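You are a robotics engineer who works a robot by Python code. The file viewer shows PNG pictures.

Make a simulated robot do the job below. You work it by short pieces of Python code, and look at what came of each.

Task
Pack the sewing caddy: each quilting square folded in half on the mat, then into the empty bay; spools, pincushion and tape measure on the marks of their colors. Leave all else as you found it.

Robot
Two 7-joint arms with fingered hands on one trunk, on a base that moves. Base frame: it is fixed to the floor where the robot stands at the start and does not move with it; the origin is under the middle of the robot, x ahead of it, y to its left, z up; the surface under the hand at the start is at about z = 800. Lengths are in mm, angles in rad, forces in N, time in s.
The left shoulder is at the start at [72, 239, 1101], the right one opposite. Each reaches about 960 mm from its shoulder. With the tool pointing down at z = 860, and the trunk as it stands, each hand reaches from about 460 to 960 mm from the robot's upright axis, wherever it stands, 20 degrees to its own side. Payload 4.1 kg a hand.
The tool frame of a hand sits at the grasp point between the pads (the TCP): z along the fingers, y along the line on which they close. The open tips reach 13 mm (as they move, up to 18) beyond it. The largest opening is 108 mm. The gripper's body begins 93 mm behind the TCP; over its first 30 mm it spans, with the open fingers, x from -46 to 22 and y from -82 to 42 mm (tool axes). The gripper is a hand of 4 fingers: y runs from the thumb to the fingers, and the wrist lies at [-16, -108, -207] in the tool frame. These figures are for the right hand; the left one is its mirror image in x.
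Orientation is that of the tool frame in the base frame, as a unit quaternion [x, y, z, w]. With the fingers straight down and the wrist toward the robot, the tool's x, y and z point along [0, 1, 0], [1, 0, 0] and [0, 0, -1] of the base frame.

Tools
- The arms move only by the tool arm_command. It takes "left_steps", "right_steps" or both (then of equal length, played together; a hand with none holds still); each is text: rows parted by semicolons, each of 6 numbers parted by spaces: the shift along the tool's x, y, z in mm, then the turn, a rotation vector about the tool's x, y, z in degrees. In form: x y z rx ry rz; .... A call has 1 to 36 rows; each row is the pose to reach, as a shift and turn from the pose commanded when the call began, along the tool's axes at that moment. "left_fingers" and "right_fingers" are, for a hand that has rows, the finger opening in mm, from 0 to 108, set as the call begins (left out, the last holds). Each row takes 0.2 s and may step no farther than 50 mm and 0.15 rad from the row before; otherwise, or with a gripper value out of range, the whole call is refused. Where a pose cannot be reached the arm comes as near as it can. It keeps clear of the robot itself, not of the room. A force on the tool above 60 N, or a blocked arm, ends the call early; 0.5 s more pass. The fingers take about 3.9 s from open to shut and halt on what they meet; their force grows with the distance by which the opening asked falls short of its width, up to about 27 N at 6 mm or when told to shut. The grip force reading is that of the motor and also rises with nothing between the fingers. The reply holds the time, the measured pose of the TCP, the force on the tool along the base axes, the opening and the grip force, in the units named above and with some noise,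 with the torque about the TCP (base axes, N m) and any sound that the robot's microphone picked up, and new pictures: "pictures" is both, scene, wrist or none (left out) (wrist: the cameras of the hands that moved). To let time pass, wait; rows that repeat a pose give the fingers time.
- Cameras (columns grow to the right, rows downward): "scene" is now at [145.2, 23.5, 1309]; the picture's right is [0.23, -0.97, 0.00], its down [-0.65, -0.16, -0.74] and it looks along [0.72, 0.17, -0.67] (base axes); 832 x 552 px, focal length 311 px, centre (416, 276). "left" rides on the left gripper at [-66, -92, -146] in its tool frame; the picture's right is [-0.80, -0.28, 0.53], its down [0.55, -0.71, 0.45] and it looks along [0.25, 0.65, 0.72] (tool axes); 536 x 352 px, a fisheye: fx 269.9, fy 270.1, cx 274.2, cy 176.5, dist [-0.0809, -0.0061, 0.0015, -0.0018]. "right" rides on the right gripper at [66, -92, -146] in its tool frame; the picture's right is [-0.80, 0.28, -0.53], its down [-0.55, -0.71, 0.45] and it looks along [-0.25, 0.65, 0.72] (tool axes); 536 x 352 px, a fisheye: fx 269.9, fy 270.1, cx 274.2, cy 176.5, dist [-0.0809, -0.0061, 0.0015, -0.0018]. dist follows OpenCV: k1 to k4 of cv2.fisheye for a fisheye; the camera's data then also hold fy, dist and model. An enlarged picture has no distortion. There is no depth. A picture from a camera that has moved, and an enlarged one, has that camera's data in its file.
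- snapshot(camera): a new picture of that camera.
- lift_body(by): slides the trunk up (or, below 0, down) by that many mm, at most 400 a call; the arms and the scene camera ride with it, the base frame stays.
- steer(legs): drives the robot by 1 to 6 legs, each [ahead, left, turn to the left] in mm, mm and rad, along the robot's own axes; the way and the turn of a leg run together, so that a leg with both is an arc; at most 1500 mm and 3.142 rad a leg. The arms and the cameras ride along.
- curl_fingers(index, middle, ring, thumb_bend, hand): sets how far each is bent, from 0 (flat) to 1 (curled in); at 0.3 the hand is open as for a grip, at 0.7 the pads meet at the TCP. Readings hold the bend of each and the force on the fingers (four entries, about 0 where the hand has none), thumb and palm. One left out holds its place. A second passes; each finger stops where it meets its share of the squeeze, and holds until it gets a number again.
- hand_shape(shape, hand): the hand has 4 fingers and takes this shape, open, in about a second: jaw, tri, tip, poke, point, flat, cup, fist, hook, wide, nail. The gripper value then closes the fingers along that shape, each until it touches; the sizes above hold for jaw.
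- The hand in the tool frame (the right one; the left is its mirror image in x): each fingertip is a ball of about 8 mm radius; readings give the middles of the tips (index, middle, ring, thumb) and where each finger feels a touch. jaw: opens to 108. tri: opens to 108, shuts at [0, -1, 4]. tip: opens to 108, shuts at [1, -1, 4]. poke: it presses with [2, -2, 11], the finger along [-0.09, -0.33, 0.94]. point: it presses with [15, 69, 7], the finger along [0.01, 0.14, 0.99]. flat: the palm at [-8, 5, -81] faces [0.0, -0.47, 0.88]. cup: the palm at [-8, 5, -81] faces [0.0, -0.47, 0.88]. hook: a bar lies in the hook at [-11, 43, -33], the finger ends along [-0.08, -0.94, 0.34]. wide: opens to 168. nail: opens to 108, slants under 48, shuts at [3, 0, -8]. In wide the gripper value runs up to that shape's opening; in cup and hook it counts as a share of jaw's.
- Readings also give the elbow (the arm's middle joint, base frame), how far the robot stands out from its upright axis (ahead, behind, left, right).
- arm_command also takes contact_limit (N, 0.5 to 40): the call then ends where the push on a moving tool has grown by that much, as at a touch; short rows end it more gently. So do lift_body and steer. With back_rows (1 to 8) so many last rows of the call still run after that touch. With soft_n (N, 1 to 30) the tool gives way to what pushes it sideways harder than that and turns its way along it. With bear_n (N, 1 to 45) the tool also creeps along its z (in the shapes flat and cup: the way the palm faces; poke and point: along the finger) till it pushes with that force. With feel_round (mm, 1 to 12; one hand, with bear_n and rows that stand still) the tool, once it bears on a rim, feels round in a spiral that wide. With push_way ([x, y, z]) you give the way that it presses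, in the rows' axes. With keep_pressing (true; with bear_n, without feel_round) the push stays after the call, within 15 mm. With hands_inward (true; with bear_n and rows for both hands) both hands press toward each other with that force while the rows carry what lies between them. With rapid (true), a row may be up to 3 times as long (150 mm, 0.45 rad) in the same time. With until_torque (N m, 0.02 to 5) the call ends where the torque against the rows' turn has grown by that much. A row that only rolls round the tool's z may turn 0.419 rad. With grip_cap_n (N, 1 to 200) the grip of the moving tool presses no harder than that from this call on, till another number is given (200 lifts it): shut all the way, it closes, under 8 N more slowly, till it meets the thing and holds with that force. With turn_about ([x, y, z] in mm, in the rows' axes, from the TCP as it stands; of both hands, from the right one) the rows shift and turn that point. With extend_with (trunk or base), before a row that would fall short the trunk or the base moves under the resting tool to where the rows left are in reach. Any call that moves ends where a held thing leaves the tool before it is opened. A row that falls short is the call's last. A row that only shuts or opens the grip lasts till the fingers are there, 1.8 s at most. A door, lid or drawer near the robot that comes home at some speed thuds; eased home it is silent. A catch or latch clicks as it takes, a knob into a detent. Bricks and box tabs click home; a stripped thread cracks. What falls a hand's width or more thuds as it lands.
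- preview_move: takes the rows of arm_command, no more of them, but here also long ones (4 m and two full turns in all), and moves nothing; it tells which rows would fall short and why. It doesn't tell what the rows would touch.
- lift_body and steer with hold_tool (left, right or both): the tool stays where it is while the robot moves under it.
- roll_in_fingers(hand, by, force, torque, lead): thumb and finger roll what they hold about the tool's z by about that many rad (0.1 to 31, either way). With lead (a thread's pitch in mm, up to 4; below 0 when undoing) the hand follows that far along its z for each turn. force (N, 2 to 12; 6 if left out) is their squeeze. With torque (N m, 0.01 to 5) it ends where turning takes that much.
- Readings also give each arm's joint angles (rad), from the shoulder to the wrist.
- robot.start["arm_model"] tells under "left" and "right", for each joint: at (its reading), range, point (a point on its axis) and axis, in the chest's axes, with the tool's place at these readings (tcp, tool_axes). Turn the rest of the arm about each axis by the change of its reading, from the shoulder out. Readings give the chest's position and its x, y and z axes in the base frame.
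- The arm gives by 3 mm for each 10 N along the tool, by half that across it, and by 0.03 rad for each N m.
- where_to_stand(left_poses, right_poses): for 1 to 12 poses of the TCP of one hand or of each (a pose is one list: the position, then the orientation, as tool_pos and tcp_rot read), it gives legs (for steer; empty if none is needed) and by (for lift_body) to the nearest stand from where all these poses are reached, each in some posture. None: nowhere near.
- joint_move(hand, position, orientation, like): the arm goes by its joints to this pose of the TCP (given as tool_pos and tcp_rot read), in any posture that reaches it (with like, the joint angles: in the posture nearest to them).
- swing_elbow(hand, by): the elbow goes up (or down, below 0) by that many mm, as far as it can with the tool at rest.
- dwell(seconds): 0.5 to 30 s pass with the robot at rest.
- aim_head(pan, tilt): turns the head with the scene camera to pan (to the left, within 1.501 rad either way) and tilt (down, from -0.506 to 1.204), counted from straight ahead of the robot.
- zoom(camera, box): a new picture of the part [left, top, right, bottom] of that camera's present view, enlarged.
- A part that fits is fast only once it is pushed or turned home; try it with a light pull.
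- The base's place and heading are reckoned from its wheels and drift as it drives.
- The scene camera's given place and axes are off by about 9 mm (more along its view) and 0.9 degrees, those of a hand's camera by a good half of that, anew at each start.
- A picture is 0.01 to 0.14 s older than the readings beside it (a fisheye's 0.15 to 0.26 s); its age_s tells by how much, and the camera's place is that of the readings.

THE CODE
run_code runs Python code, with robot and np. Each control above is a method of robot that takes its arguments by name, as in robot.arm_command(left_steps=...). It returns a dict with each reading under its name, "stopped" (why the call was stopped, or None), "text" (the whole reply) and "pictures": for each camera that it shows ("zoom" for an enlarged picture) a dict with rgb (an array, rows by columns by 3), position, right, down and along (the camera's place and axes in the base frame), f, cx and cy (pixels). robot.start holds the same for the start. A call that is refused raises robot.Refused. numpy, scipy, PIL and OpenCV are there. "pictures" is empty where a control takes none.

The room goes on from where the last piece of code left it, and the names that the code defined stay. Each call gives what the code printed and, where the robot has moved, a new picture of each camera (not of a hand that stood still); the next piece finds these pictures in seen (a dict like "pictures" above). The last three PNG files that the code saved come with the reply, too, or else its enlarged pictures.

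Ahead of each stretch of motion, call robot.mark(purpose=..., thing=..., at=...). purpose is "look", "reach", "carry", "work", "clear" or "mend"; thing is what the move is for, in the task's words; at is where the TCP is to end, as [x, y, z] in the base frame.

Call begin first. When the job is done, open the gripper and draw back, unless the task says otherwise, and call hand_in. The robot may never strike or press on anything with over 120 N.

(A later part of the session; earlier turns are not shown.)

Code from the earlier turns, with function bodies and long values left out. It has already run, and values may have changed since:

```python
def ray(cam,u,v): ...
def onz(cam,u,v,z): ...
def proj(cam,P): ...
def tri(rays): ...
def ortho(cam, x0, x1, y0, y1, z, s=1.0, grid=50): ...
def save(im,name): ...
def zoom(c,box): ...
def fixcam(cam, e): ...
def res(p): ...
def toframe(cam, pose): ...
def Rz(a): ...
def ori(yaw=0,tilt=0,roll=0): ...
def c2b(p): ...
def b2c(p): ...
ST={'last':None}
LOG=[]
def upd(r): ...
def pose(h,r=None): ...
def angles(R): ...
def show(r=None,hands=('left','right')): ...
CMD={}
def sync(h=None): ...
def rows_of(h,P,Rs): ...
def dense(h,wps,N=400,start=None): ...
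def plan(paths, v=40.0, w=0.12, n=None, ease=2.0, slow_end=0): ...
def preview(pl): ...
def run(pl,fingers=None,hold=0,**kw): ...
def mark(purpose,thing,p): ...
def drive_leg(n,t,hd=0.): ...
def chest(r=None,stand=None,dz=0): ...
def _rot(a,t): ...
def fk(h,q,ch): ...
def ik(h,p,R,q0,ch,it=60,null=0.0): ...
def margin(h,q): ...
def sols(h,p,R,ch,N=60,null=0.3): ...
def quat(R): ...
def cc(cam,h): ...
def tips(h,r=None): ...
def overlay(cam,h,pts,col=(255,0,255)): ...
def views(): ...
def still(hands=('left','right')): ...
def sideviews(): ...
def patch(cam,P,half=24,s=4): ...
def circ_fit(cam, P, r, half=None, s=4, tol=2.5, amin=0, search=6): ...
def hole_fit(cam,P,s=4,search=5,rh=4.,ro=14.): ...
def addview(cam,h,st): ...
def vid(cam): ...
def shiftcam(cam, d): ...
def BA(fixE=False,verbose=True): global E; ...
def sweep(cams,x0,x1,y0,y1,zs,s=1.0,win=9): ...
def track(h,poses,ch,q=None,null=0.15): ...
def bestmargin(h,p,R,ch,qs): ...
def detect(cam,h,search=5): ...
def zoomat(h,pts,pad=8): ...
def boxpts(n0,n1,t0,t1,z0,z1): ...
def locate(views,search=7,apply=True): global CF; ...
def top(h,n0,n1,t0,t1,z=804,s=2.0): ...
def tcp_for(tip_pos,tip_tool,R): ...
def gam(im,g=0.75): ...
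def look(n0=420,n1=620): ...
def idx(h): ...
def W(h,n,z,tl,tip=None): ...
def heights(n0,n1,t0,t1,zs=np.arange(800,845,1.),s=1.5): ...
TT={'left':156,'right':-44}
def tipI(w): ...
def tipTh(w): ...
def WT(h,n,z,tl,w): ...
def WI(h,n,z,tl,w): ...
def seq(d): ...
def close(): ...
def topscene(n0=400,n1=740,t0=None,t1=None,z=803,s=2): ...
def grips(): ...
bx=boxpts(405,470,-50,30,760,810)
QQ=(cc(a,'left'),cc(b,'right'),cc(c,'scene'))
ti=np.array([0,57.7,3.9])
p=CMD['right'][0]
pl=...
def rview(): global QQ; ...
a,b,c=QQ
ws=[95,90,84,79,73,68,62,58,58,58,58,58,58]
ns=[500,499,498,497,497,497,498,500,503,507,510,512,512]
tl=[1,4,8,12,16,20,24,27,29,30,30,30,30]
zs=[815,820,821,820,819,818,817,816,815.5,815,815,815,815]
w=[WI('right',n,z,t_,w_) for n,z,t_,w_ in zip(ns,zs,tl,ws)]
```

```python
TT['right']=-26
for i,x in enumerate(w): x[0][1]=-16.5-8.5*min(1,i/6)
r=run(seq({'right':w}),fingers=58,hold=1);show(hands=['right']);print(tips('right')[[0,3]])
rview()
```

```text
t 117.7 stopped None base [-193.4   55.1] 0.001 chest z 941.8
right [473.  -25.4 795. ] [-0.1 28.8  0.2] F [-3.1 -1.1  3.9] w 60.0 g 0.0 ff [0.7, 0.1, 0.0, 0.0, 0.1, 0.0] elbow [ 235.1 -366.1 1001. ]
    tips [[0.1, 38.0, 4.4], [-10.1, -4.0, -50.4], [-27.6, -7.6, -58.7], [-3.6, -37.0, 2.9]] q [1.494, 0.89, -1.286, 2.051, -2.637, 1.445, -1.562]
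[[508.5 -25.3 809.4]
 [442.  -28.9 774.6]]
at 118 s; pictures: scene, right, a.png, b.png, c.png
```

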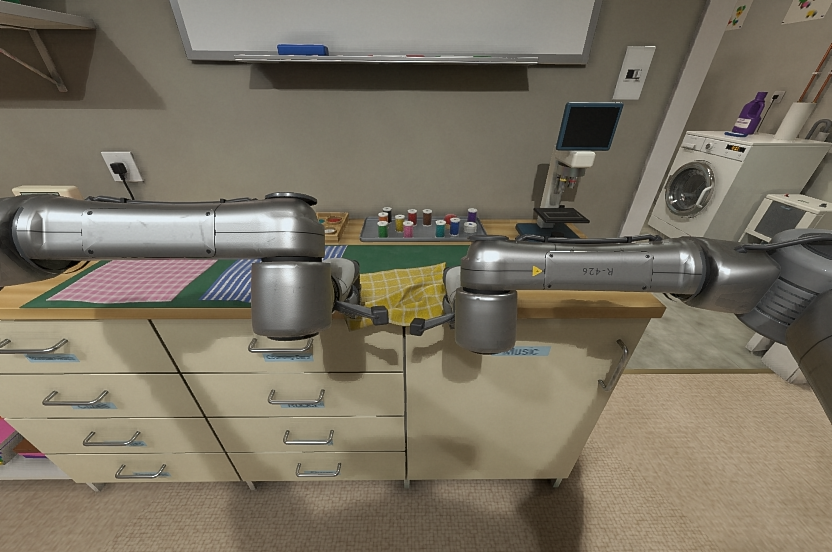

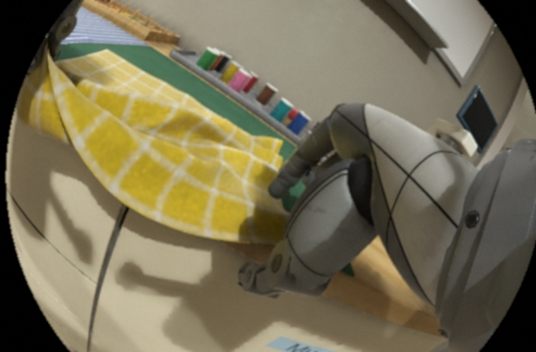

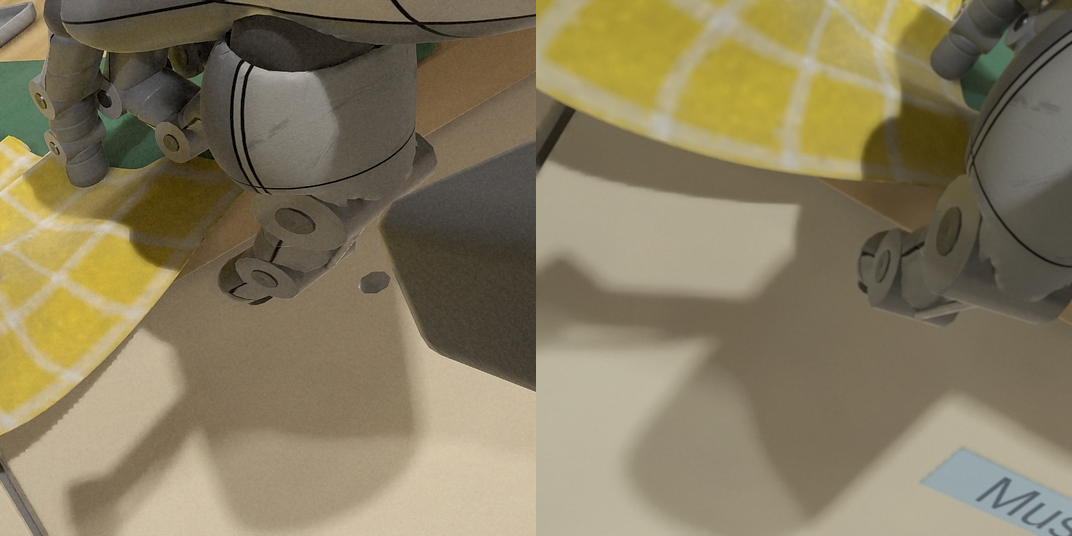

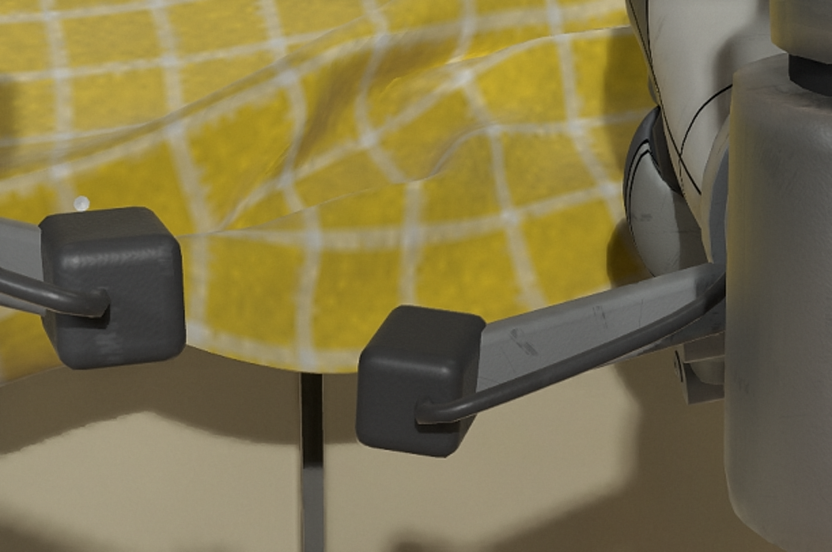

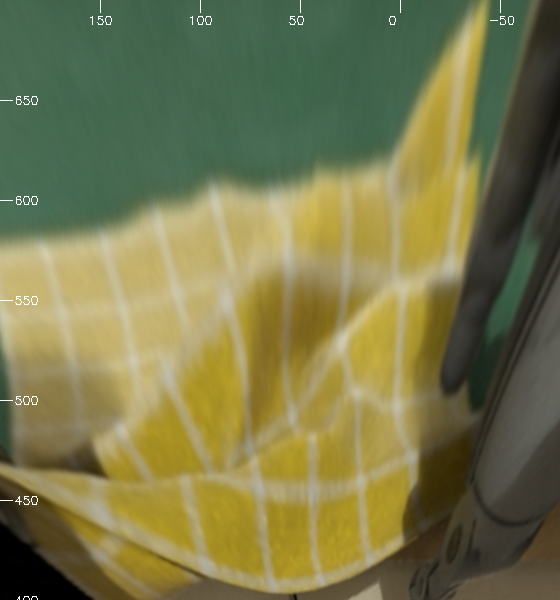

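```python
def run(pl,fingers=None,hold=0,**kw):
    a={}
    for h,(P,Rs) in pl.items():
        P=list(P)+[P[-1]]*hold;Rs=list(Rs)+[Rs[-1]]*hold
        a[h+'_steps']=rows_of(h,P,Rs)
        f=fingers.get(h) if isinstance(fingers,dict) else fingers
        if f is not None: a[h+'_fingers']=float(f)
    r=upd(robot.arm_command(**a,**kw));LOG.append((a,kw,r))
    for h,(P,Rs) in pl.items():
        p,R=pose(h)
        if r['stopped'] or kw.get('bear_n') or kw.get('soft_n'): CMD[h]=(p,R)
        else:
            CMD[h]=(np.array(P[-1],float),Rs[-1])
            if np.linalg.norm(p-P[-1])>2: print('  off',h,p-P[-1])
    return r
p,R=pose('right');CMD['right']=(np.array([474.5,-25.4,793.]),R)
TT['right']=-25
mark('mend','yellow quilting square',WT('right',450,801,30,58)[0])
w=[WT('right',n,z,30,58) for n,z in((445,780),(449,786),(450,793),(450,799),(450,801))]
r=run(seq({'right':w}),hold=1);show(hands=['right']);print(tips('right')[[0,3]])
rview()
```

```text
t 119.5 stopped None base [-193.3   55. ] 0.001 chest z 941.9
right [480.6 -25.9 821.3] [ 0.2 29.5 -0.4] F [-0.   1.  -2.2] w 62.3 g 0.1 ff [0.1, 0.1, 0.0, 0.1, 0.0, 0.0] elbow [ 231.9 -365.9 1017. ]
    tips [[0.7, 36.5, 5.3], [-10.1, -4.0, -50.4], [-27.6, -7.6, -58.7], [-3.6, -37.0, 2.9]] q [1.534, 0.904, -1.267, 2.032, -2.595, 1.438, -1.597]
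[[515.  -25.  834.7]
 [449.8 -29.6 800.6]]
at 120 s; pictures: scene, right, a.png, b.png, c.png
```

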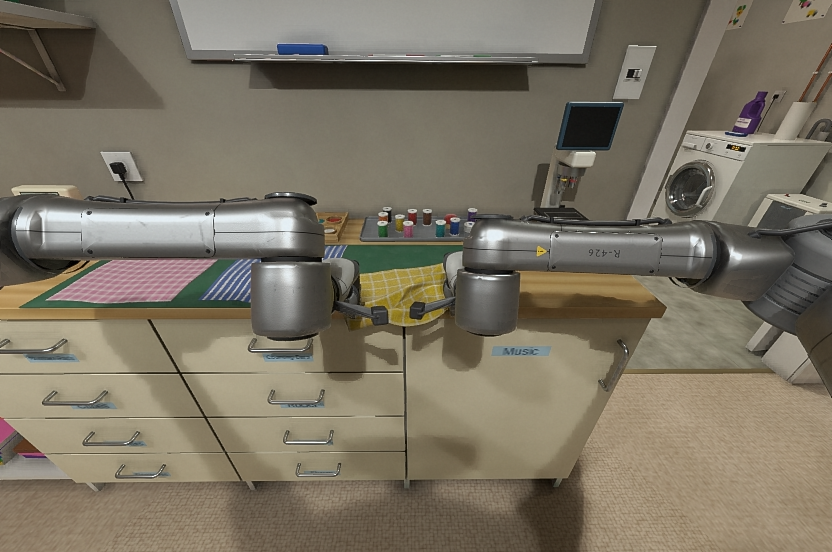

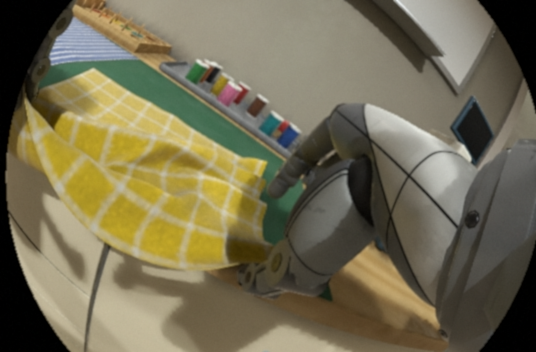

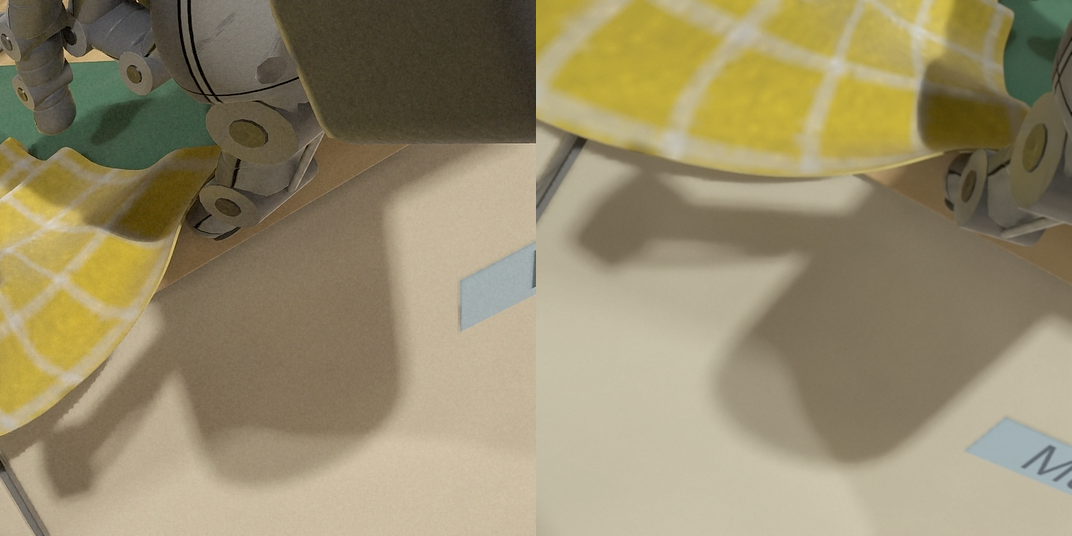

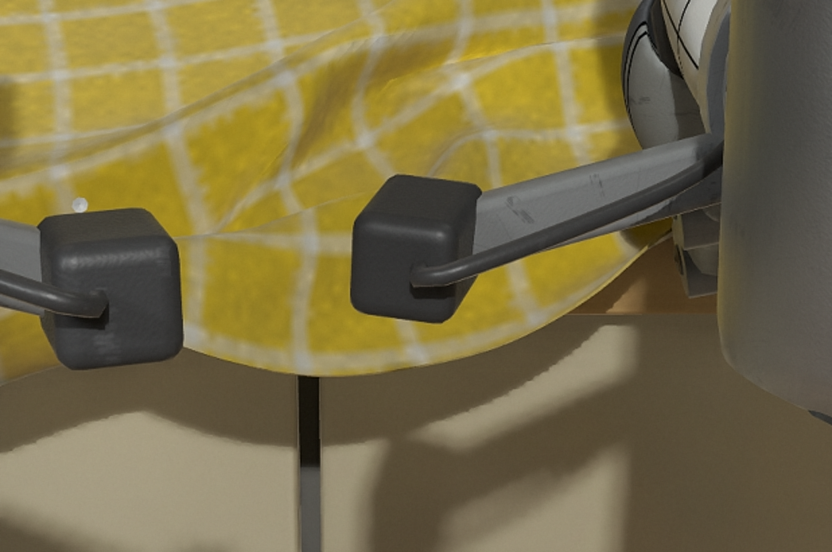

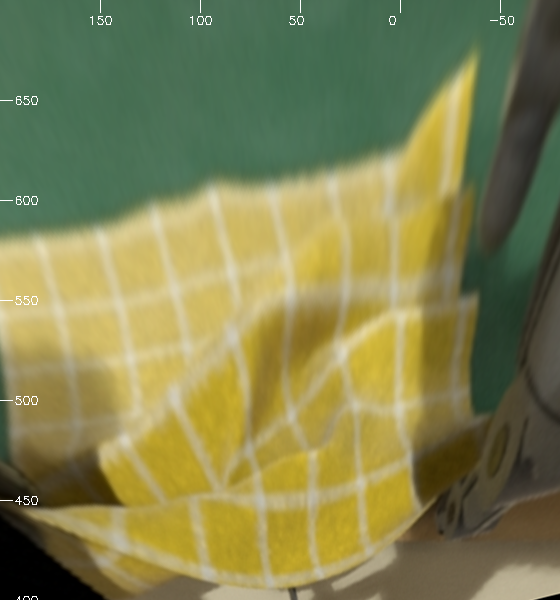

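```python
mark('mend','yellow quilting square',WT('right',463,815,30,0)[0])
ws=[55,49,44,38,33,27,21,16,10,5,0,0]
ns=[451,451.5,451.5,451.5,452,453,456,459,462,463,463,463]
zs=[801,801.5,803,805,808,811.5,813.5,814.5,815,815,815,815]
ts=[-23,-20,-18,-17,-17,-18,-18,-19,-19,-20,-20,-20]
w=[WT('right',n,z,30,w_) for n,z,w_ in zip(ns,zs,ws)]
for x,t_ in zip(w,ts): x[0][1]=t_
r=run(seq({'right':w}),fingers=0,hold=3,grip_cap_n=10);show();print(tips('right')[[0,3]])
bx=boxpts(425,490,-55,20,790,830)
rview()
```

```text
t 123.0 stopped None base [-193.3   55. ] 0.001 chest z 941.9
left [411.3 156.1 835.3] [ 0.2 22.  -0.1] F [-1.3  0.2 -1.2] w 0.0 g 10.1 ff [0.1, 0.0, 0.0, 0.0, 0.0, 0.0] elbow [ 207.1  499.9 1048. ]
    tips [[-5.8, 4.1, 4.8], [10.0, -3.5, -64.1], [27.0, -4.1, -71.4], [-0.9, -6.9, 4.1]] q [1.592, 1.023, -1.243, 2.182, -2.365, 1.492, -1.581]
right [468.6 -20.8 821.3] [ 0.2 29.5 -0.3] F [-0.3  1.4 -0.7] w 0.0 g 9.9 ff [0.0, 0.0, 0.1, 0.0, 0.0, 0.0] elbow [ 233.9 -363.5 1017. ]
    tips [[2.9, -0.9, 2.9], [-9.3, -4.0, -51.5], [-26.8, -7.6, -61.7], [0.0, -14.4, 3.6]] q [1.539, 0.895, -1.267, 2.063, -2.595, 1.477, -1.58]
[[469.3 -17.9 818.3]
 [457.9 -20.8 811.1]]
at 123 s; pictures: scene, right, a.png, b.png, c.png
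```

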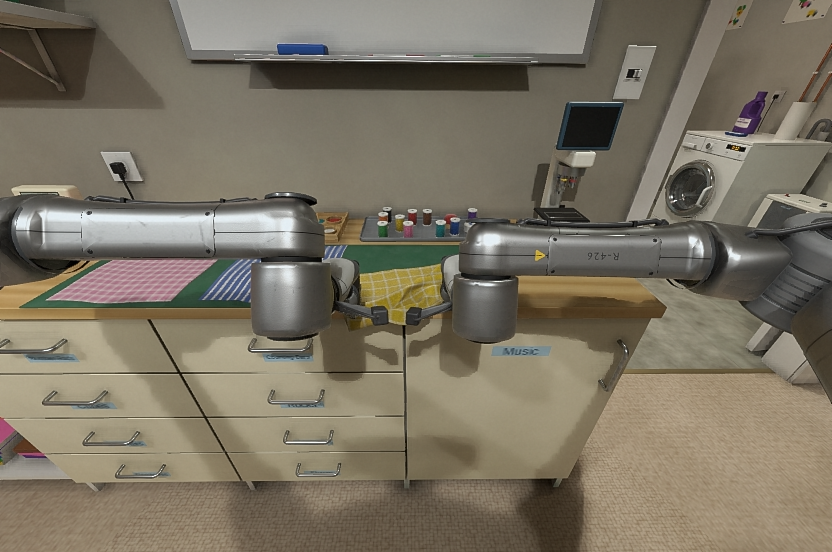

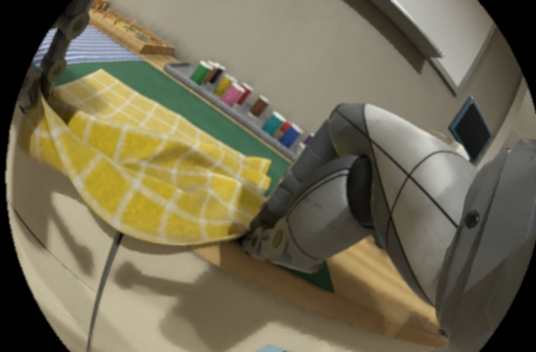

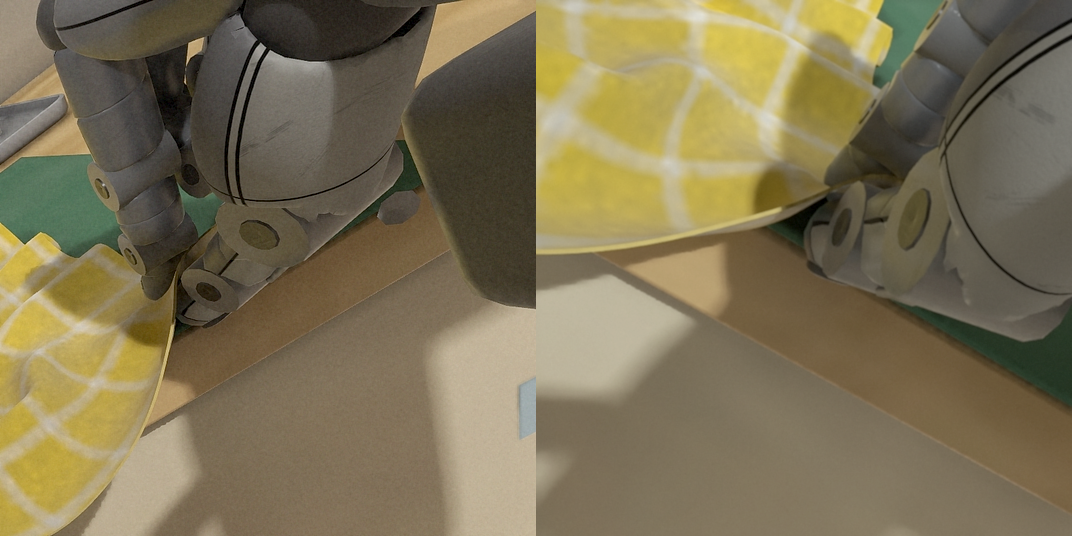

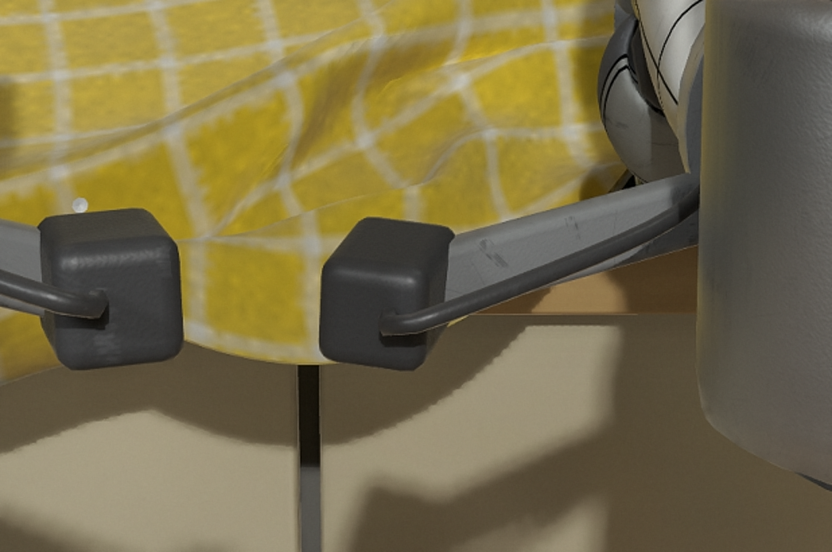

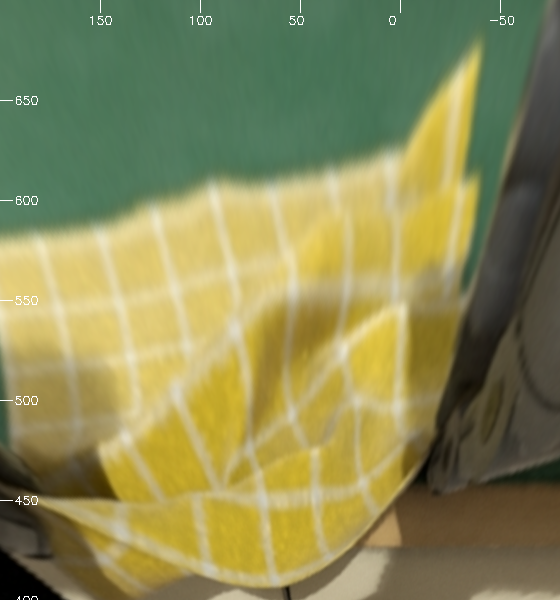

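```python
mark('work','yellow quilting square',[362,-32,826])
pl=plan({'left':[((385,157,830),ori(0,20)),((365,158,826),ori(0,18))],'right':[((415,-27,824),ori(0,25)),((364,-32,826),ori(0,18))]},v=11)
r=run(pl,hold=1);show()
TT={'left':160,'right':-30}
save(topscene(),'c.png');grips()
```

```text
t 127.2 stopped None base [-193.3   55. ] 0.001 chest z 941.9
left [365.4 158.3 826. ] [ 0.1 17.9  0.1] F [-0.2  0.3 -1. ] w 0.0 g 10.1 ff [0.0, 0.1, 0.0, 0.0, 0.1, 0.1] elbow [ 204.7  502.  1050. ]
    tips [[-5.8, 4.1, 4.8], [10.0, -3.5, -64.1], [27.0, -4.1, -71.4], [-0.9, -6.9, 4.1]] q [1.597, 1.031, -1.227, 2.276, -2.281, 1.559, -1.532]
right [364.  -32.4 826.1] [ 0.2 17.4 -0.2] F [ 0.2  0.7 -1.1] w 0.0 g 9.8 ff [0.0, 0.0, 0.0, 0.0, 0.1, 0.1] elbow [ 220.9 -377.7 1040. ]
    tips [[2.9, -0.9, 2.9], [-9.0, -2.4, -63.7], [-28.3, -4.9, -70.9], [0.5, -13.5, 4.4]] q [1.583, 0.956, -1.189, 2.248, -2.283, 1.614, -1.538]
at 127 s; pictures: scene, right, left, c.png, a.png, b.png
```

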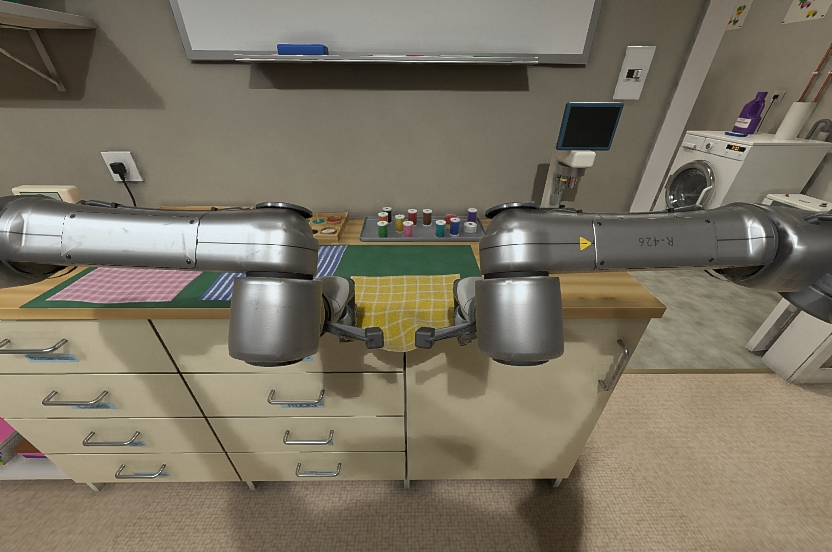

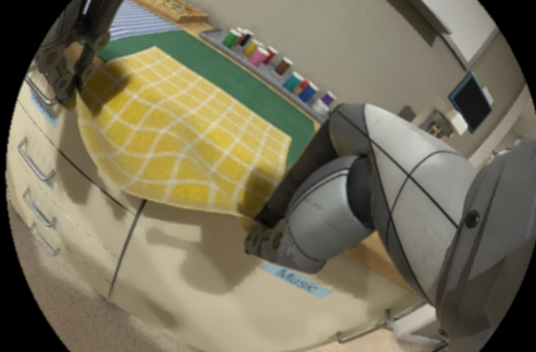

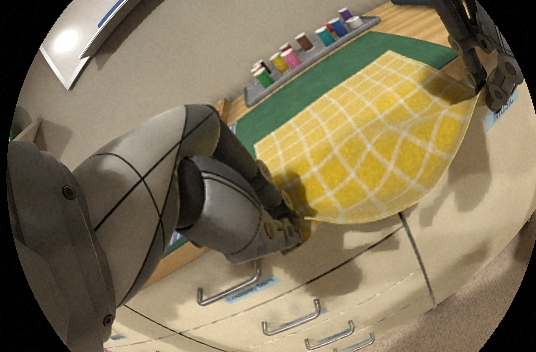

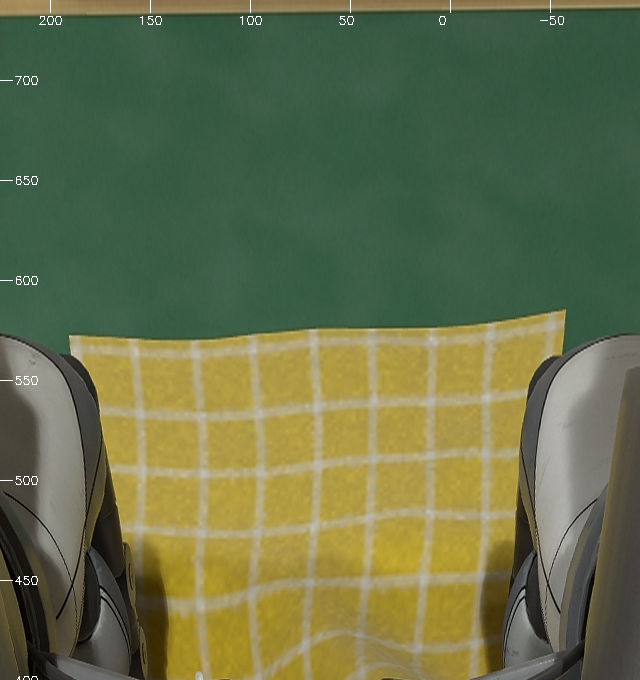

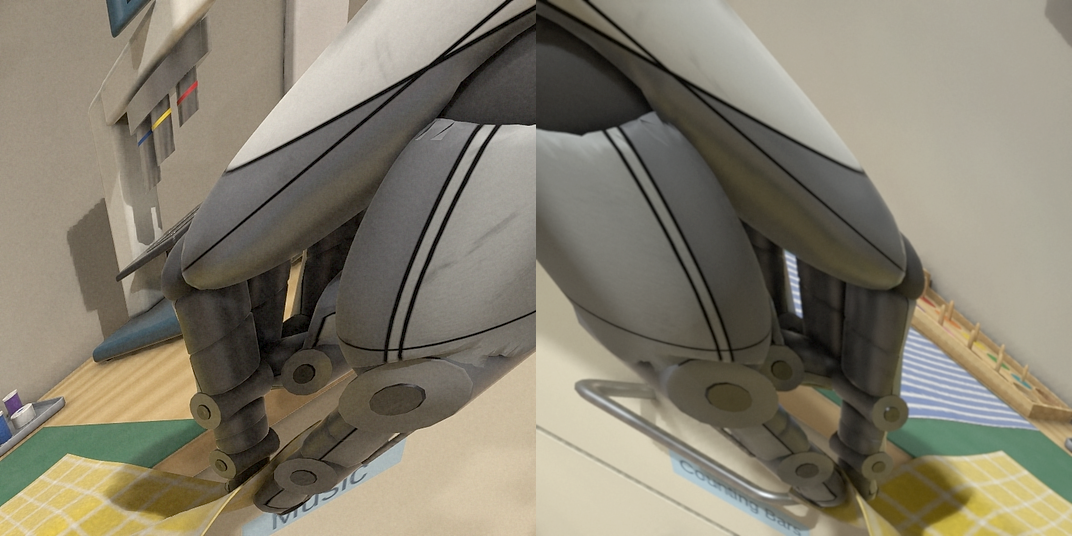

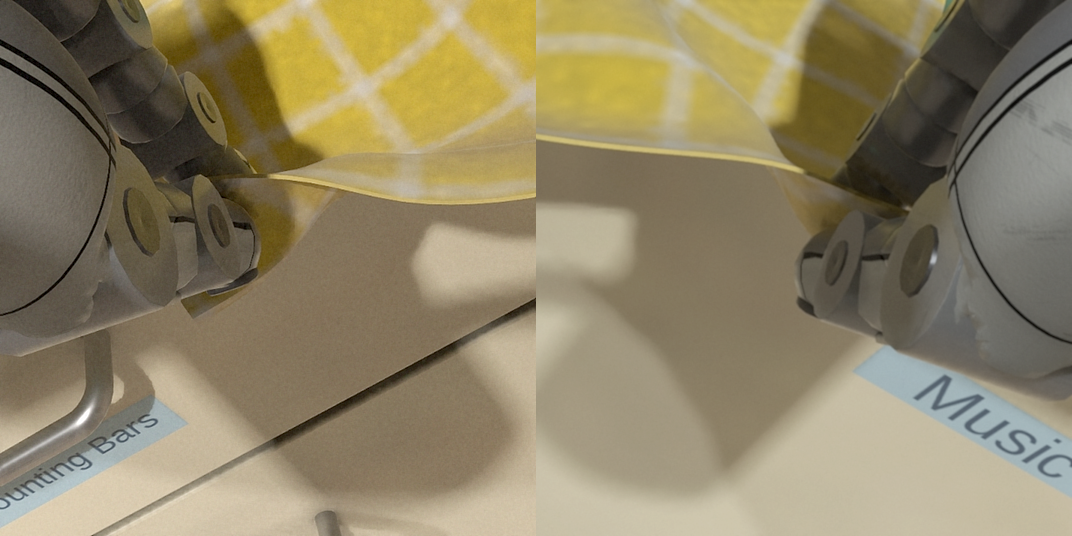

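```python
PIN={h:(np.array(ST['last'][h+'_fingertips'][0])+np.array(ST['last'][h+'_fingertips'][3]))/2 for h in TT};print(PIN)
def WP(h,n,t,z,tl,yaw=0): R=ori(yaw,tl);return (np.array([n,t,z],float)-R@PIN[h],R)
def arc(h,t0,t1,n1,nc=458):
    A=[(nc-73,866,14),(nc-33,893,8),(nc+12,900,2),(nc+57,880,-4),(n1-12,845,-9),(n1,824,-12)]
    return [WP(h,n,t0+(t1-t0)*min(1,(i+1)/5),z,tl) for i,(n,z,tl) in enumerate(A)]
pl=plan({'left':arc('left',155,167,555),'right':arc('right',-31,-25,566)},v=22,slow_end=2)
print(len(pl['left'][0]),preview(pl)[:60])
mark('work','yellow quilting square',pl['right'][0][-1])
r=run(pl,hold=1);show()
def foldview():
    c=(TT['left']+TT['right'])/2
    save(zoomat('scene',boxpts(440,620,c-150,c+150,800,830),1)['rgb'],'c.png')
    bx=boxpts(440,610,c-140,c+140,800,830)
    a=zoom('left',[230,60,536,330]);b=zoom('right',[10,60,320,330]);
    save(np.hstack([ortho(cc(robot.snapshot(camera=h)['pictures'][h],h),430,630,c-160,c+160,805,2) for h in('left','right')]),'b.png')
    a=zoom('left',[470,40,536,135]);b=zoom('right',[15,30,110,125]);save(np.hstack([gam(a['rgb']),gam(b['rgb'])]),'a.png')
foldview()
```

```text
{'left': array([-3.4, -1.4,  4.4]), 'right': array([ 1.7, -7.2,  3.7])}
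16 every row is in reach
left fingertips at the last pose, as n
t 131.1 stopped None base [-193.3   55. ] 0.001 chest z 941.9
left [557.7 170.9 827.9] [  0.  -11.8  -0.2] F [-0.7  0.9  0.6] w 0.0 g 9.9 ff [0.1, 0.0, 0.1, 0.0, 0.0, 0.1] elbow [ 254.8  421.3 1022. ]
    tips [[-6.0, 4.9, 5.2], [10.0, -3.5, -64.1], [27.0, -4.1, -71.4], [-1.7, -5.8, 4.3]] q [1.583, 0.773, -1.208, 1.127, -1.763, 1.375, -2.442]
right [574.3 -27.4 825.1] [ -0.1 -12.1  -0.2] F [-1.3  0.5  0.5] w 0.0 g 10.1 ff [0.0, 0.0, 0.0, 0.1, 0.0, 0.0] elbow [ 269.4 -272.2 1014. ]
    tips [[3.4, 0.7, 3.3], [-9.0, -2.4, -63.7], [-28.3, -4.9, -70.9], [0.0, -12.1, 3.9]] q [1.595, 0.646, -1.168, 0.993, -1.813, 1.4, -2.466]
at 131 s; pictures: scene, right, left, c.png, b.png, a.png
```

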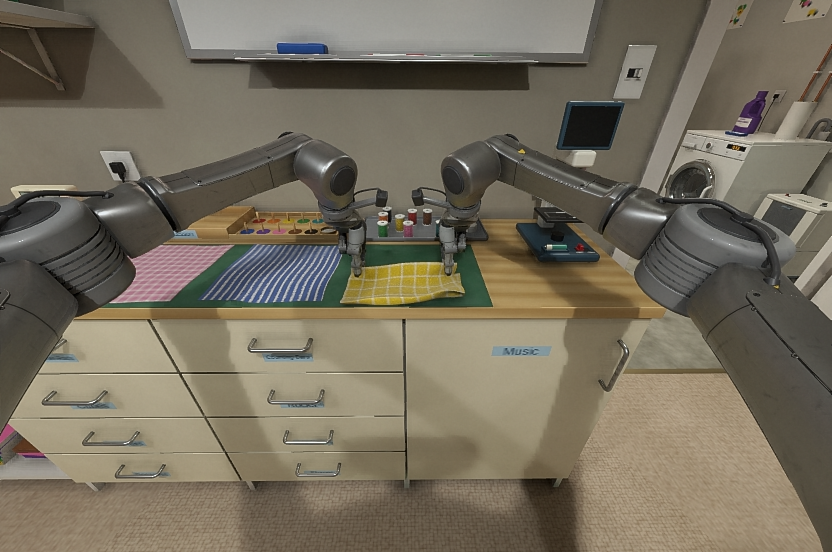

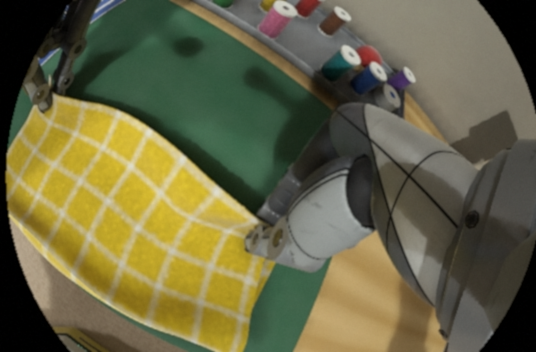

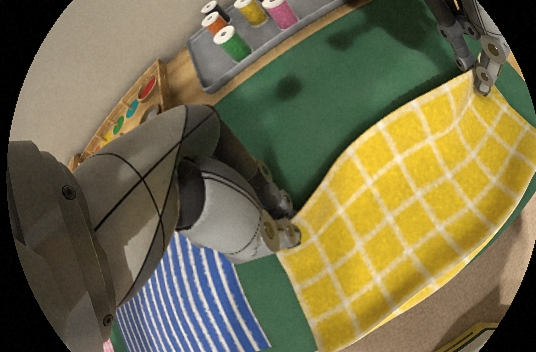

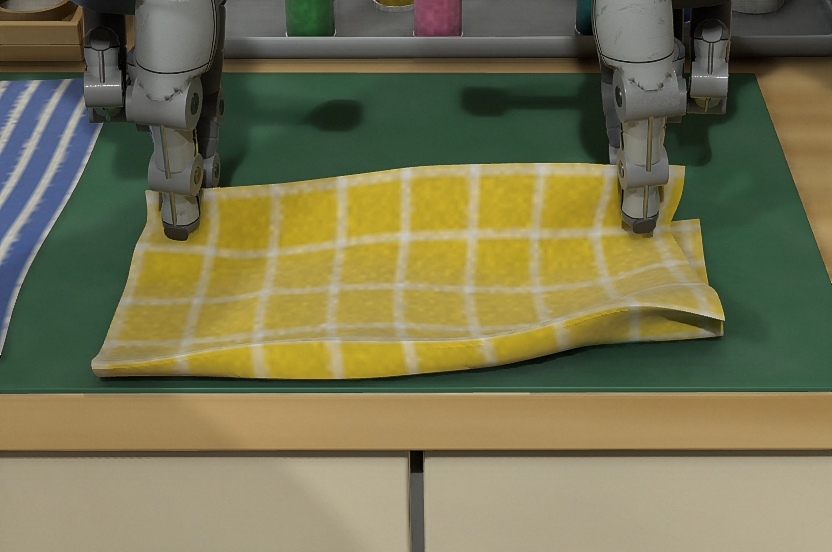

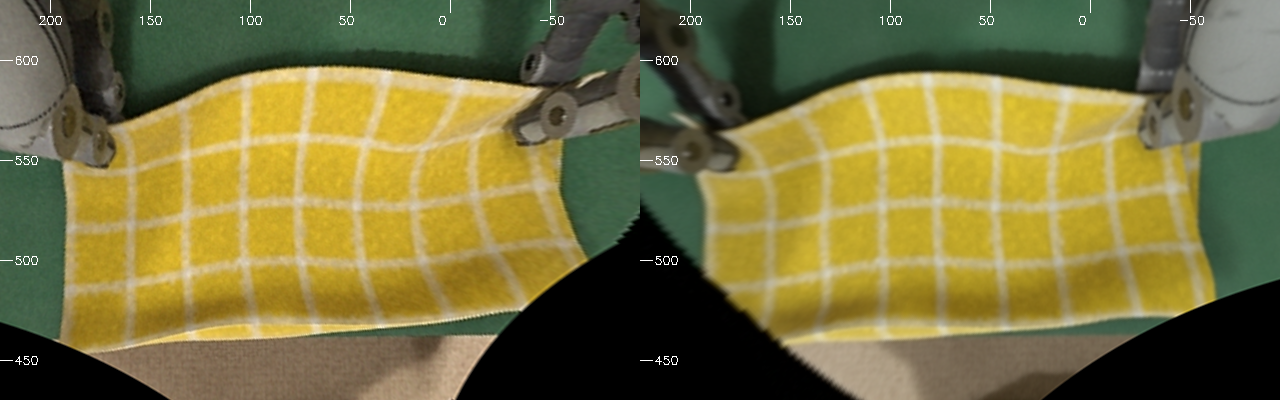

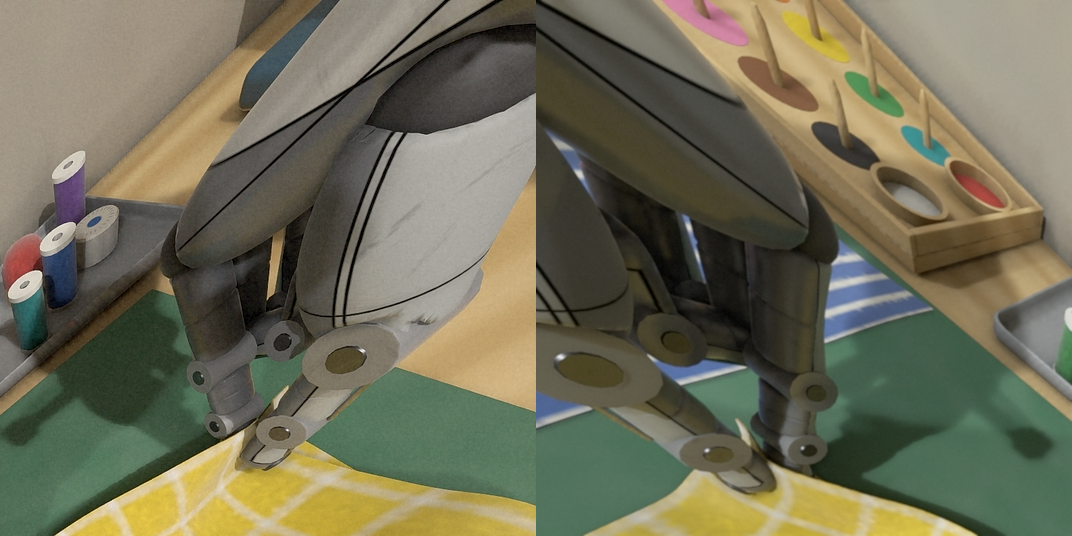

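```python
mark('clear','yellow quilting square',CMD['right'][0]+[0,0,45])
P={}
for h in TT:
    p,R=CMD[h];y=R[:,1]
    P[h]=[(p+[0,0,-4],R),(p+[0,0,-6]+y*3,R),(p+[0,0,-6]+y*6,R),(p+[0,0,-5]+y*9,R),(p+[0,0,-3]+y*12,R),(p+[2,0,3]+y*14,R),(p+[2,0,15]+y*14,ori(0,-10)),(p+[0,0,30]+y*10,ori(0,-7)),(p+[-10,0,43],ori(0,-3)),(p+[-24,0,50],ori(0,0))]
r=run(seq(P),fingers=30,hold=1);show()
foldview()
```

```text
t 133.8 stopped None base [-193.3   55. ] 0.001 chest z 941.8
left [533.5 170.6 878.1] [ 0.1  0.3 -0.2] F [-2.9  0.2  0.7] w 29.6 g 0.0 ff [0.0, 0.0, 0.1, 0.0, 0.0, 0.1] elbow [ 231.1  459.5 1053. ]
    tips [[-0.4, 22.8, 4.9], [8.9, -4.3, -50.8], [26.7, -8.2, -60.0], [1.5, -24.5, 3.1]] q [1.637, 0.904, -1.201, 1.422, -1.878, 1.332, -2.236]
right [550.4 -27.8 874.7] [-0.2 -0.3 -0.4] F [ 0.8  0.1 -1.1] w 31.2 g 0.0 ff [0.0, 0.0, 0.1, 0.1, 0.0, 0.0] elbow [ 250.9 -314.3 1046. ]
    tips [[0.0, 23.5, 4.1], [-9.5, -4.3, -50.3], [-26.6, -6.7, -60.5], [-0.1, -23.7, 3.4]] q [1.644, 0.784, -1.178, 1.307, -1.916, 1.361, -2.25]
at 134 s; pictures: scene, right, left, c.png, b.png, a.png
```

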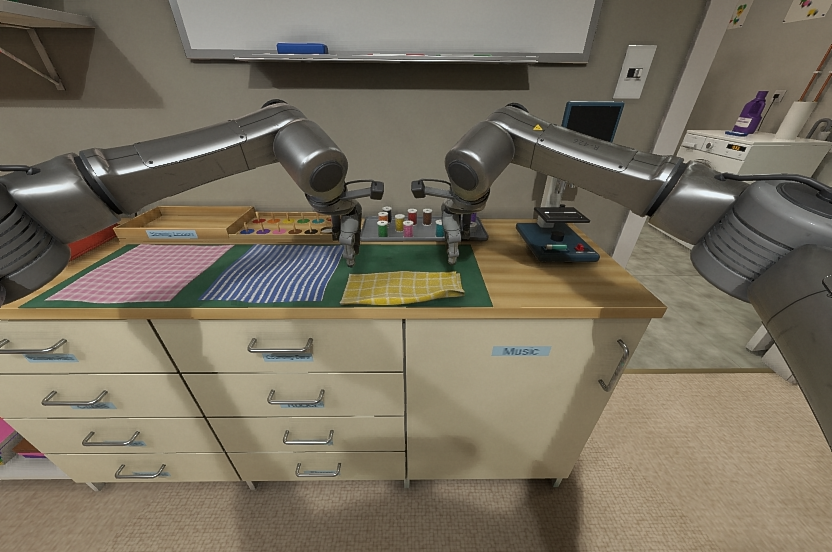

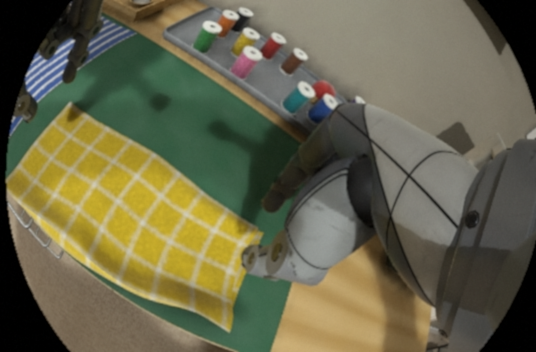

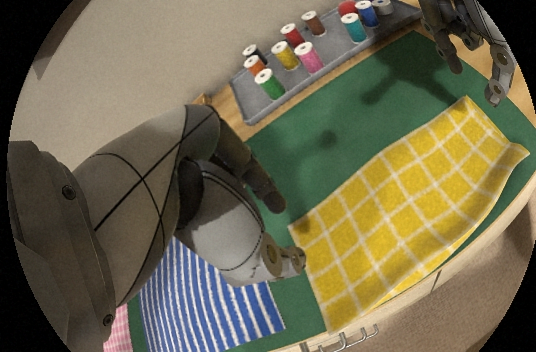

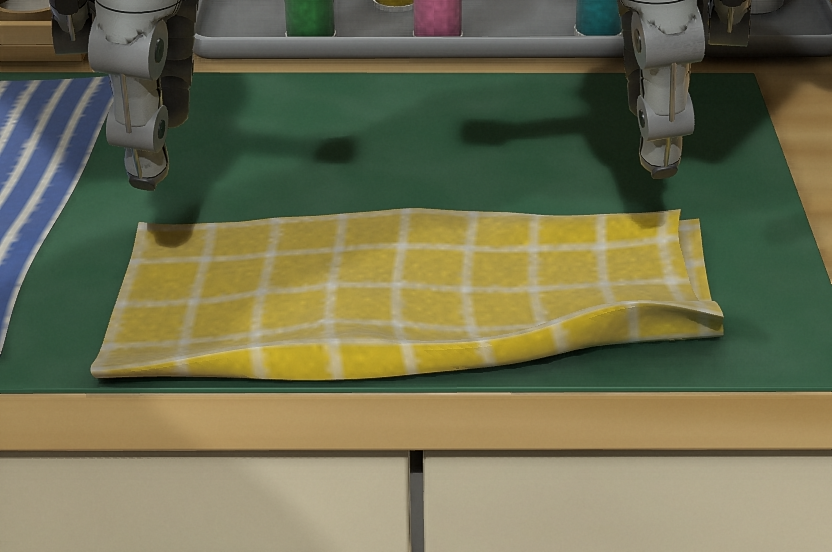

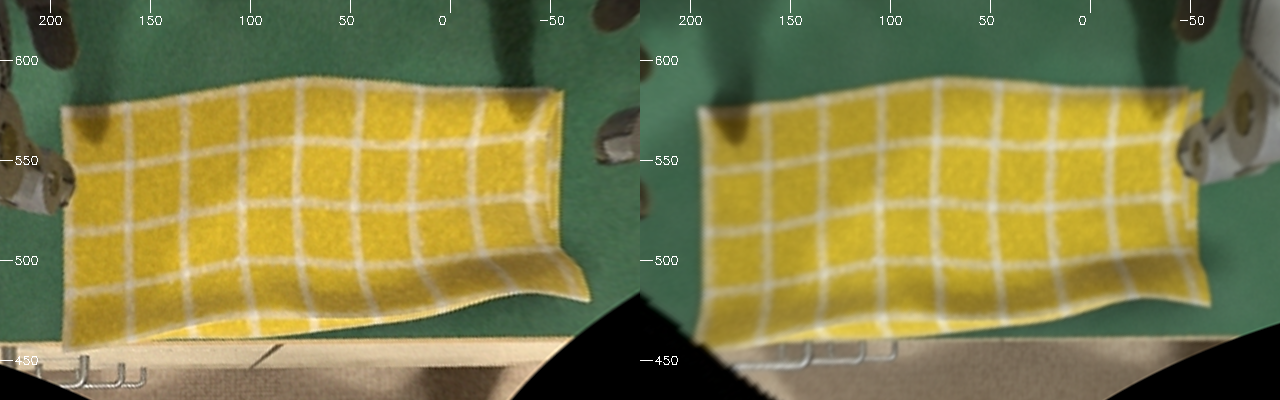

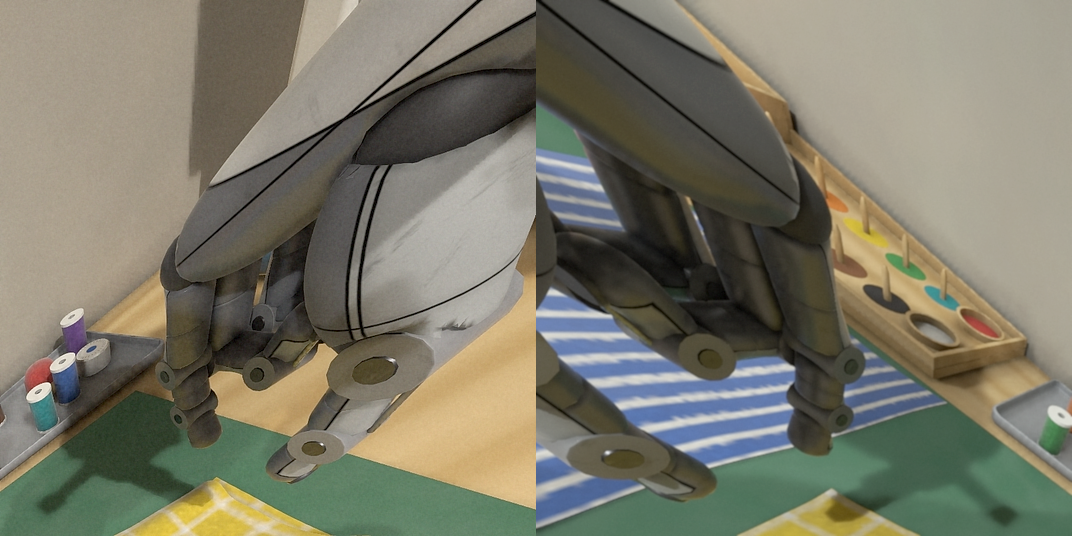

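```python
sync()
TT={'left':165,'right':-31}
N0={'left':490,'right':502}
mark('reach','yellow quilting square',WI('right',502,826,28,46)[0])
pl=plan({h:[(np.array([490,TT[h],858.]),ori(0,14)),WI(h,N0[h]-2,836,26,46),WI(h,N0[h],822,28,46)] for h in TT},v=25,w=0.1)
r=run(pl,fingers=46)
mark('work','yellow quilting square',WI('right',466,807.5,30,46)[0])
P={h:[WI(h,N0[h],z,28,46) for z in(815,810,807.8)]+[WI(h,N0[h]+(465-N0[h])*s,807.5,28+2*s,46) for s in(0.08,0.25,0.48,0.72,0.9,1)] for h in TT}
r=run(seq(P),hold=1);show()
print(np.vstack([tips('left')[[0,3]],tips('right')[[0,3]]]))
close();c=(TT['left']+TT['right'])/2
save(topscene(400,640),'c.png')
```

```text
off left [0.  0.2 3.5]
  off right [0.3 0.5 3. ]
t 138.4 stopped None base [-193.3   55. ] 0.001 chest z 940.3
left [436.  165.2 799.2] [-0.2 30.1  0. ] F [ 0.4 -0.1  5.3] w 45.8 g 0.0 ff [0.1, 0.0, 0.1, 0.1, 0.0, 0.0] elbow [ 210.8  503.9 1015. ]
    tips [[0.0, 31.0, 5.1], [8.9, -4.3, -50.8], [26.7, -8.2, -60.0], [2.8, -31.3, 3.3]] q [1.506, 1.007, -1.312, 2.22, -2.642, 1.478, -1.503]
right [436.3 -30.5 798.7] [-0.2 30.2  0.3] F [ 4.5 -0.3  5.5] w 47.3 g 0.0 ff [0.0, 0.0, 0.0, 0.1, 0.0, 0.0] elbow [ 229.9 -373.8 1002. ]
    tips [[0.6, 31.2, 3.9], [-10.4, -4.1, -51.0], [-26.6, -6.7, -60.5], [-3.3, -30.6, 2.9]] q [1.492, 0.913, -1.276, 2.187, -2.656, 1.55, -1.51]
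[[465.4 165.1 810.3]
 [410.6 168.1 780.7]
 [465.2 -30.  811. ]
 [411.3 -33.7 780.8]]
at 139 s; pictures: scene, right, left, a.png, b.png, c.png
```

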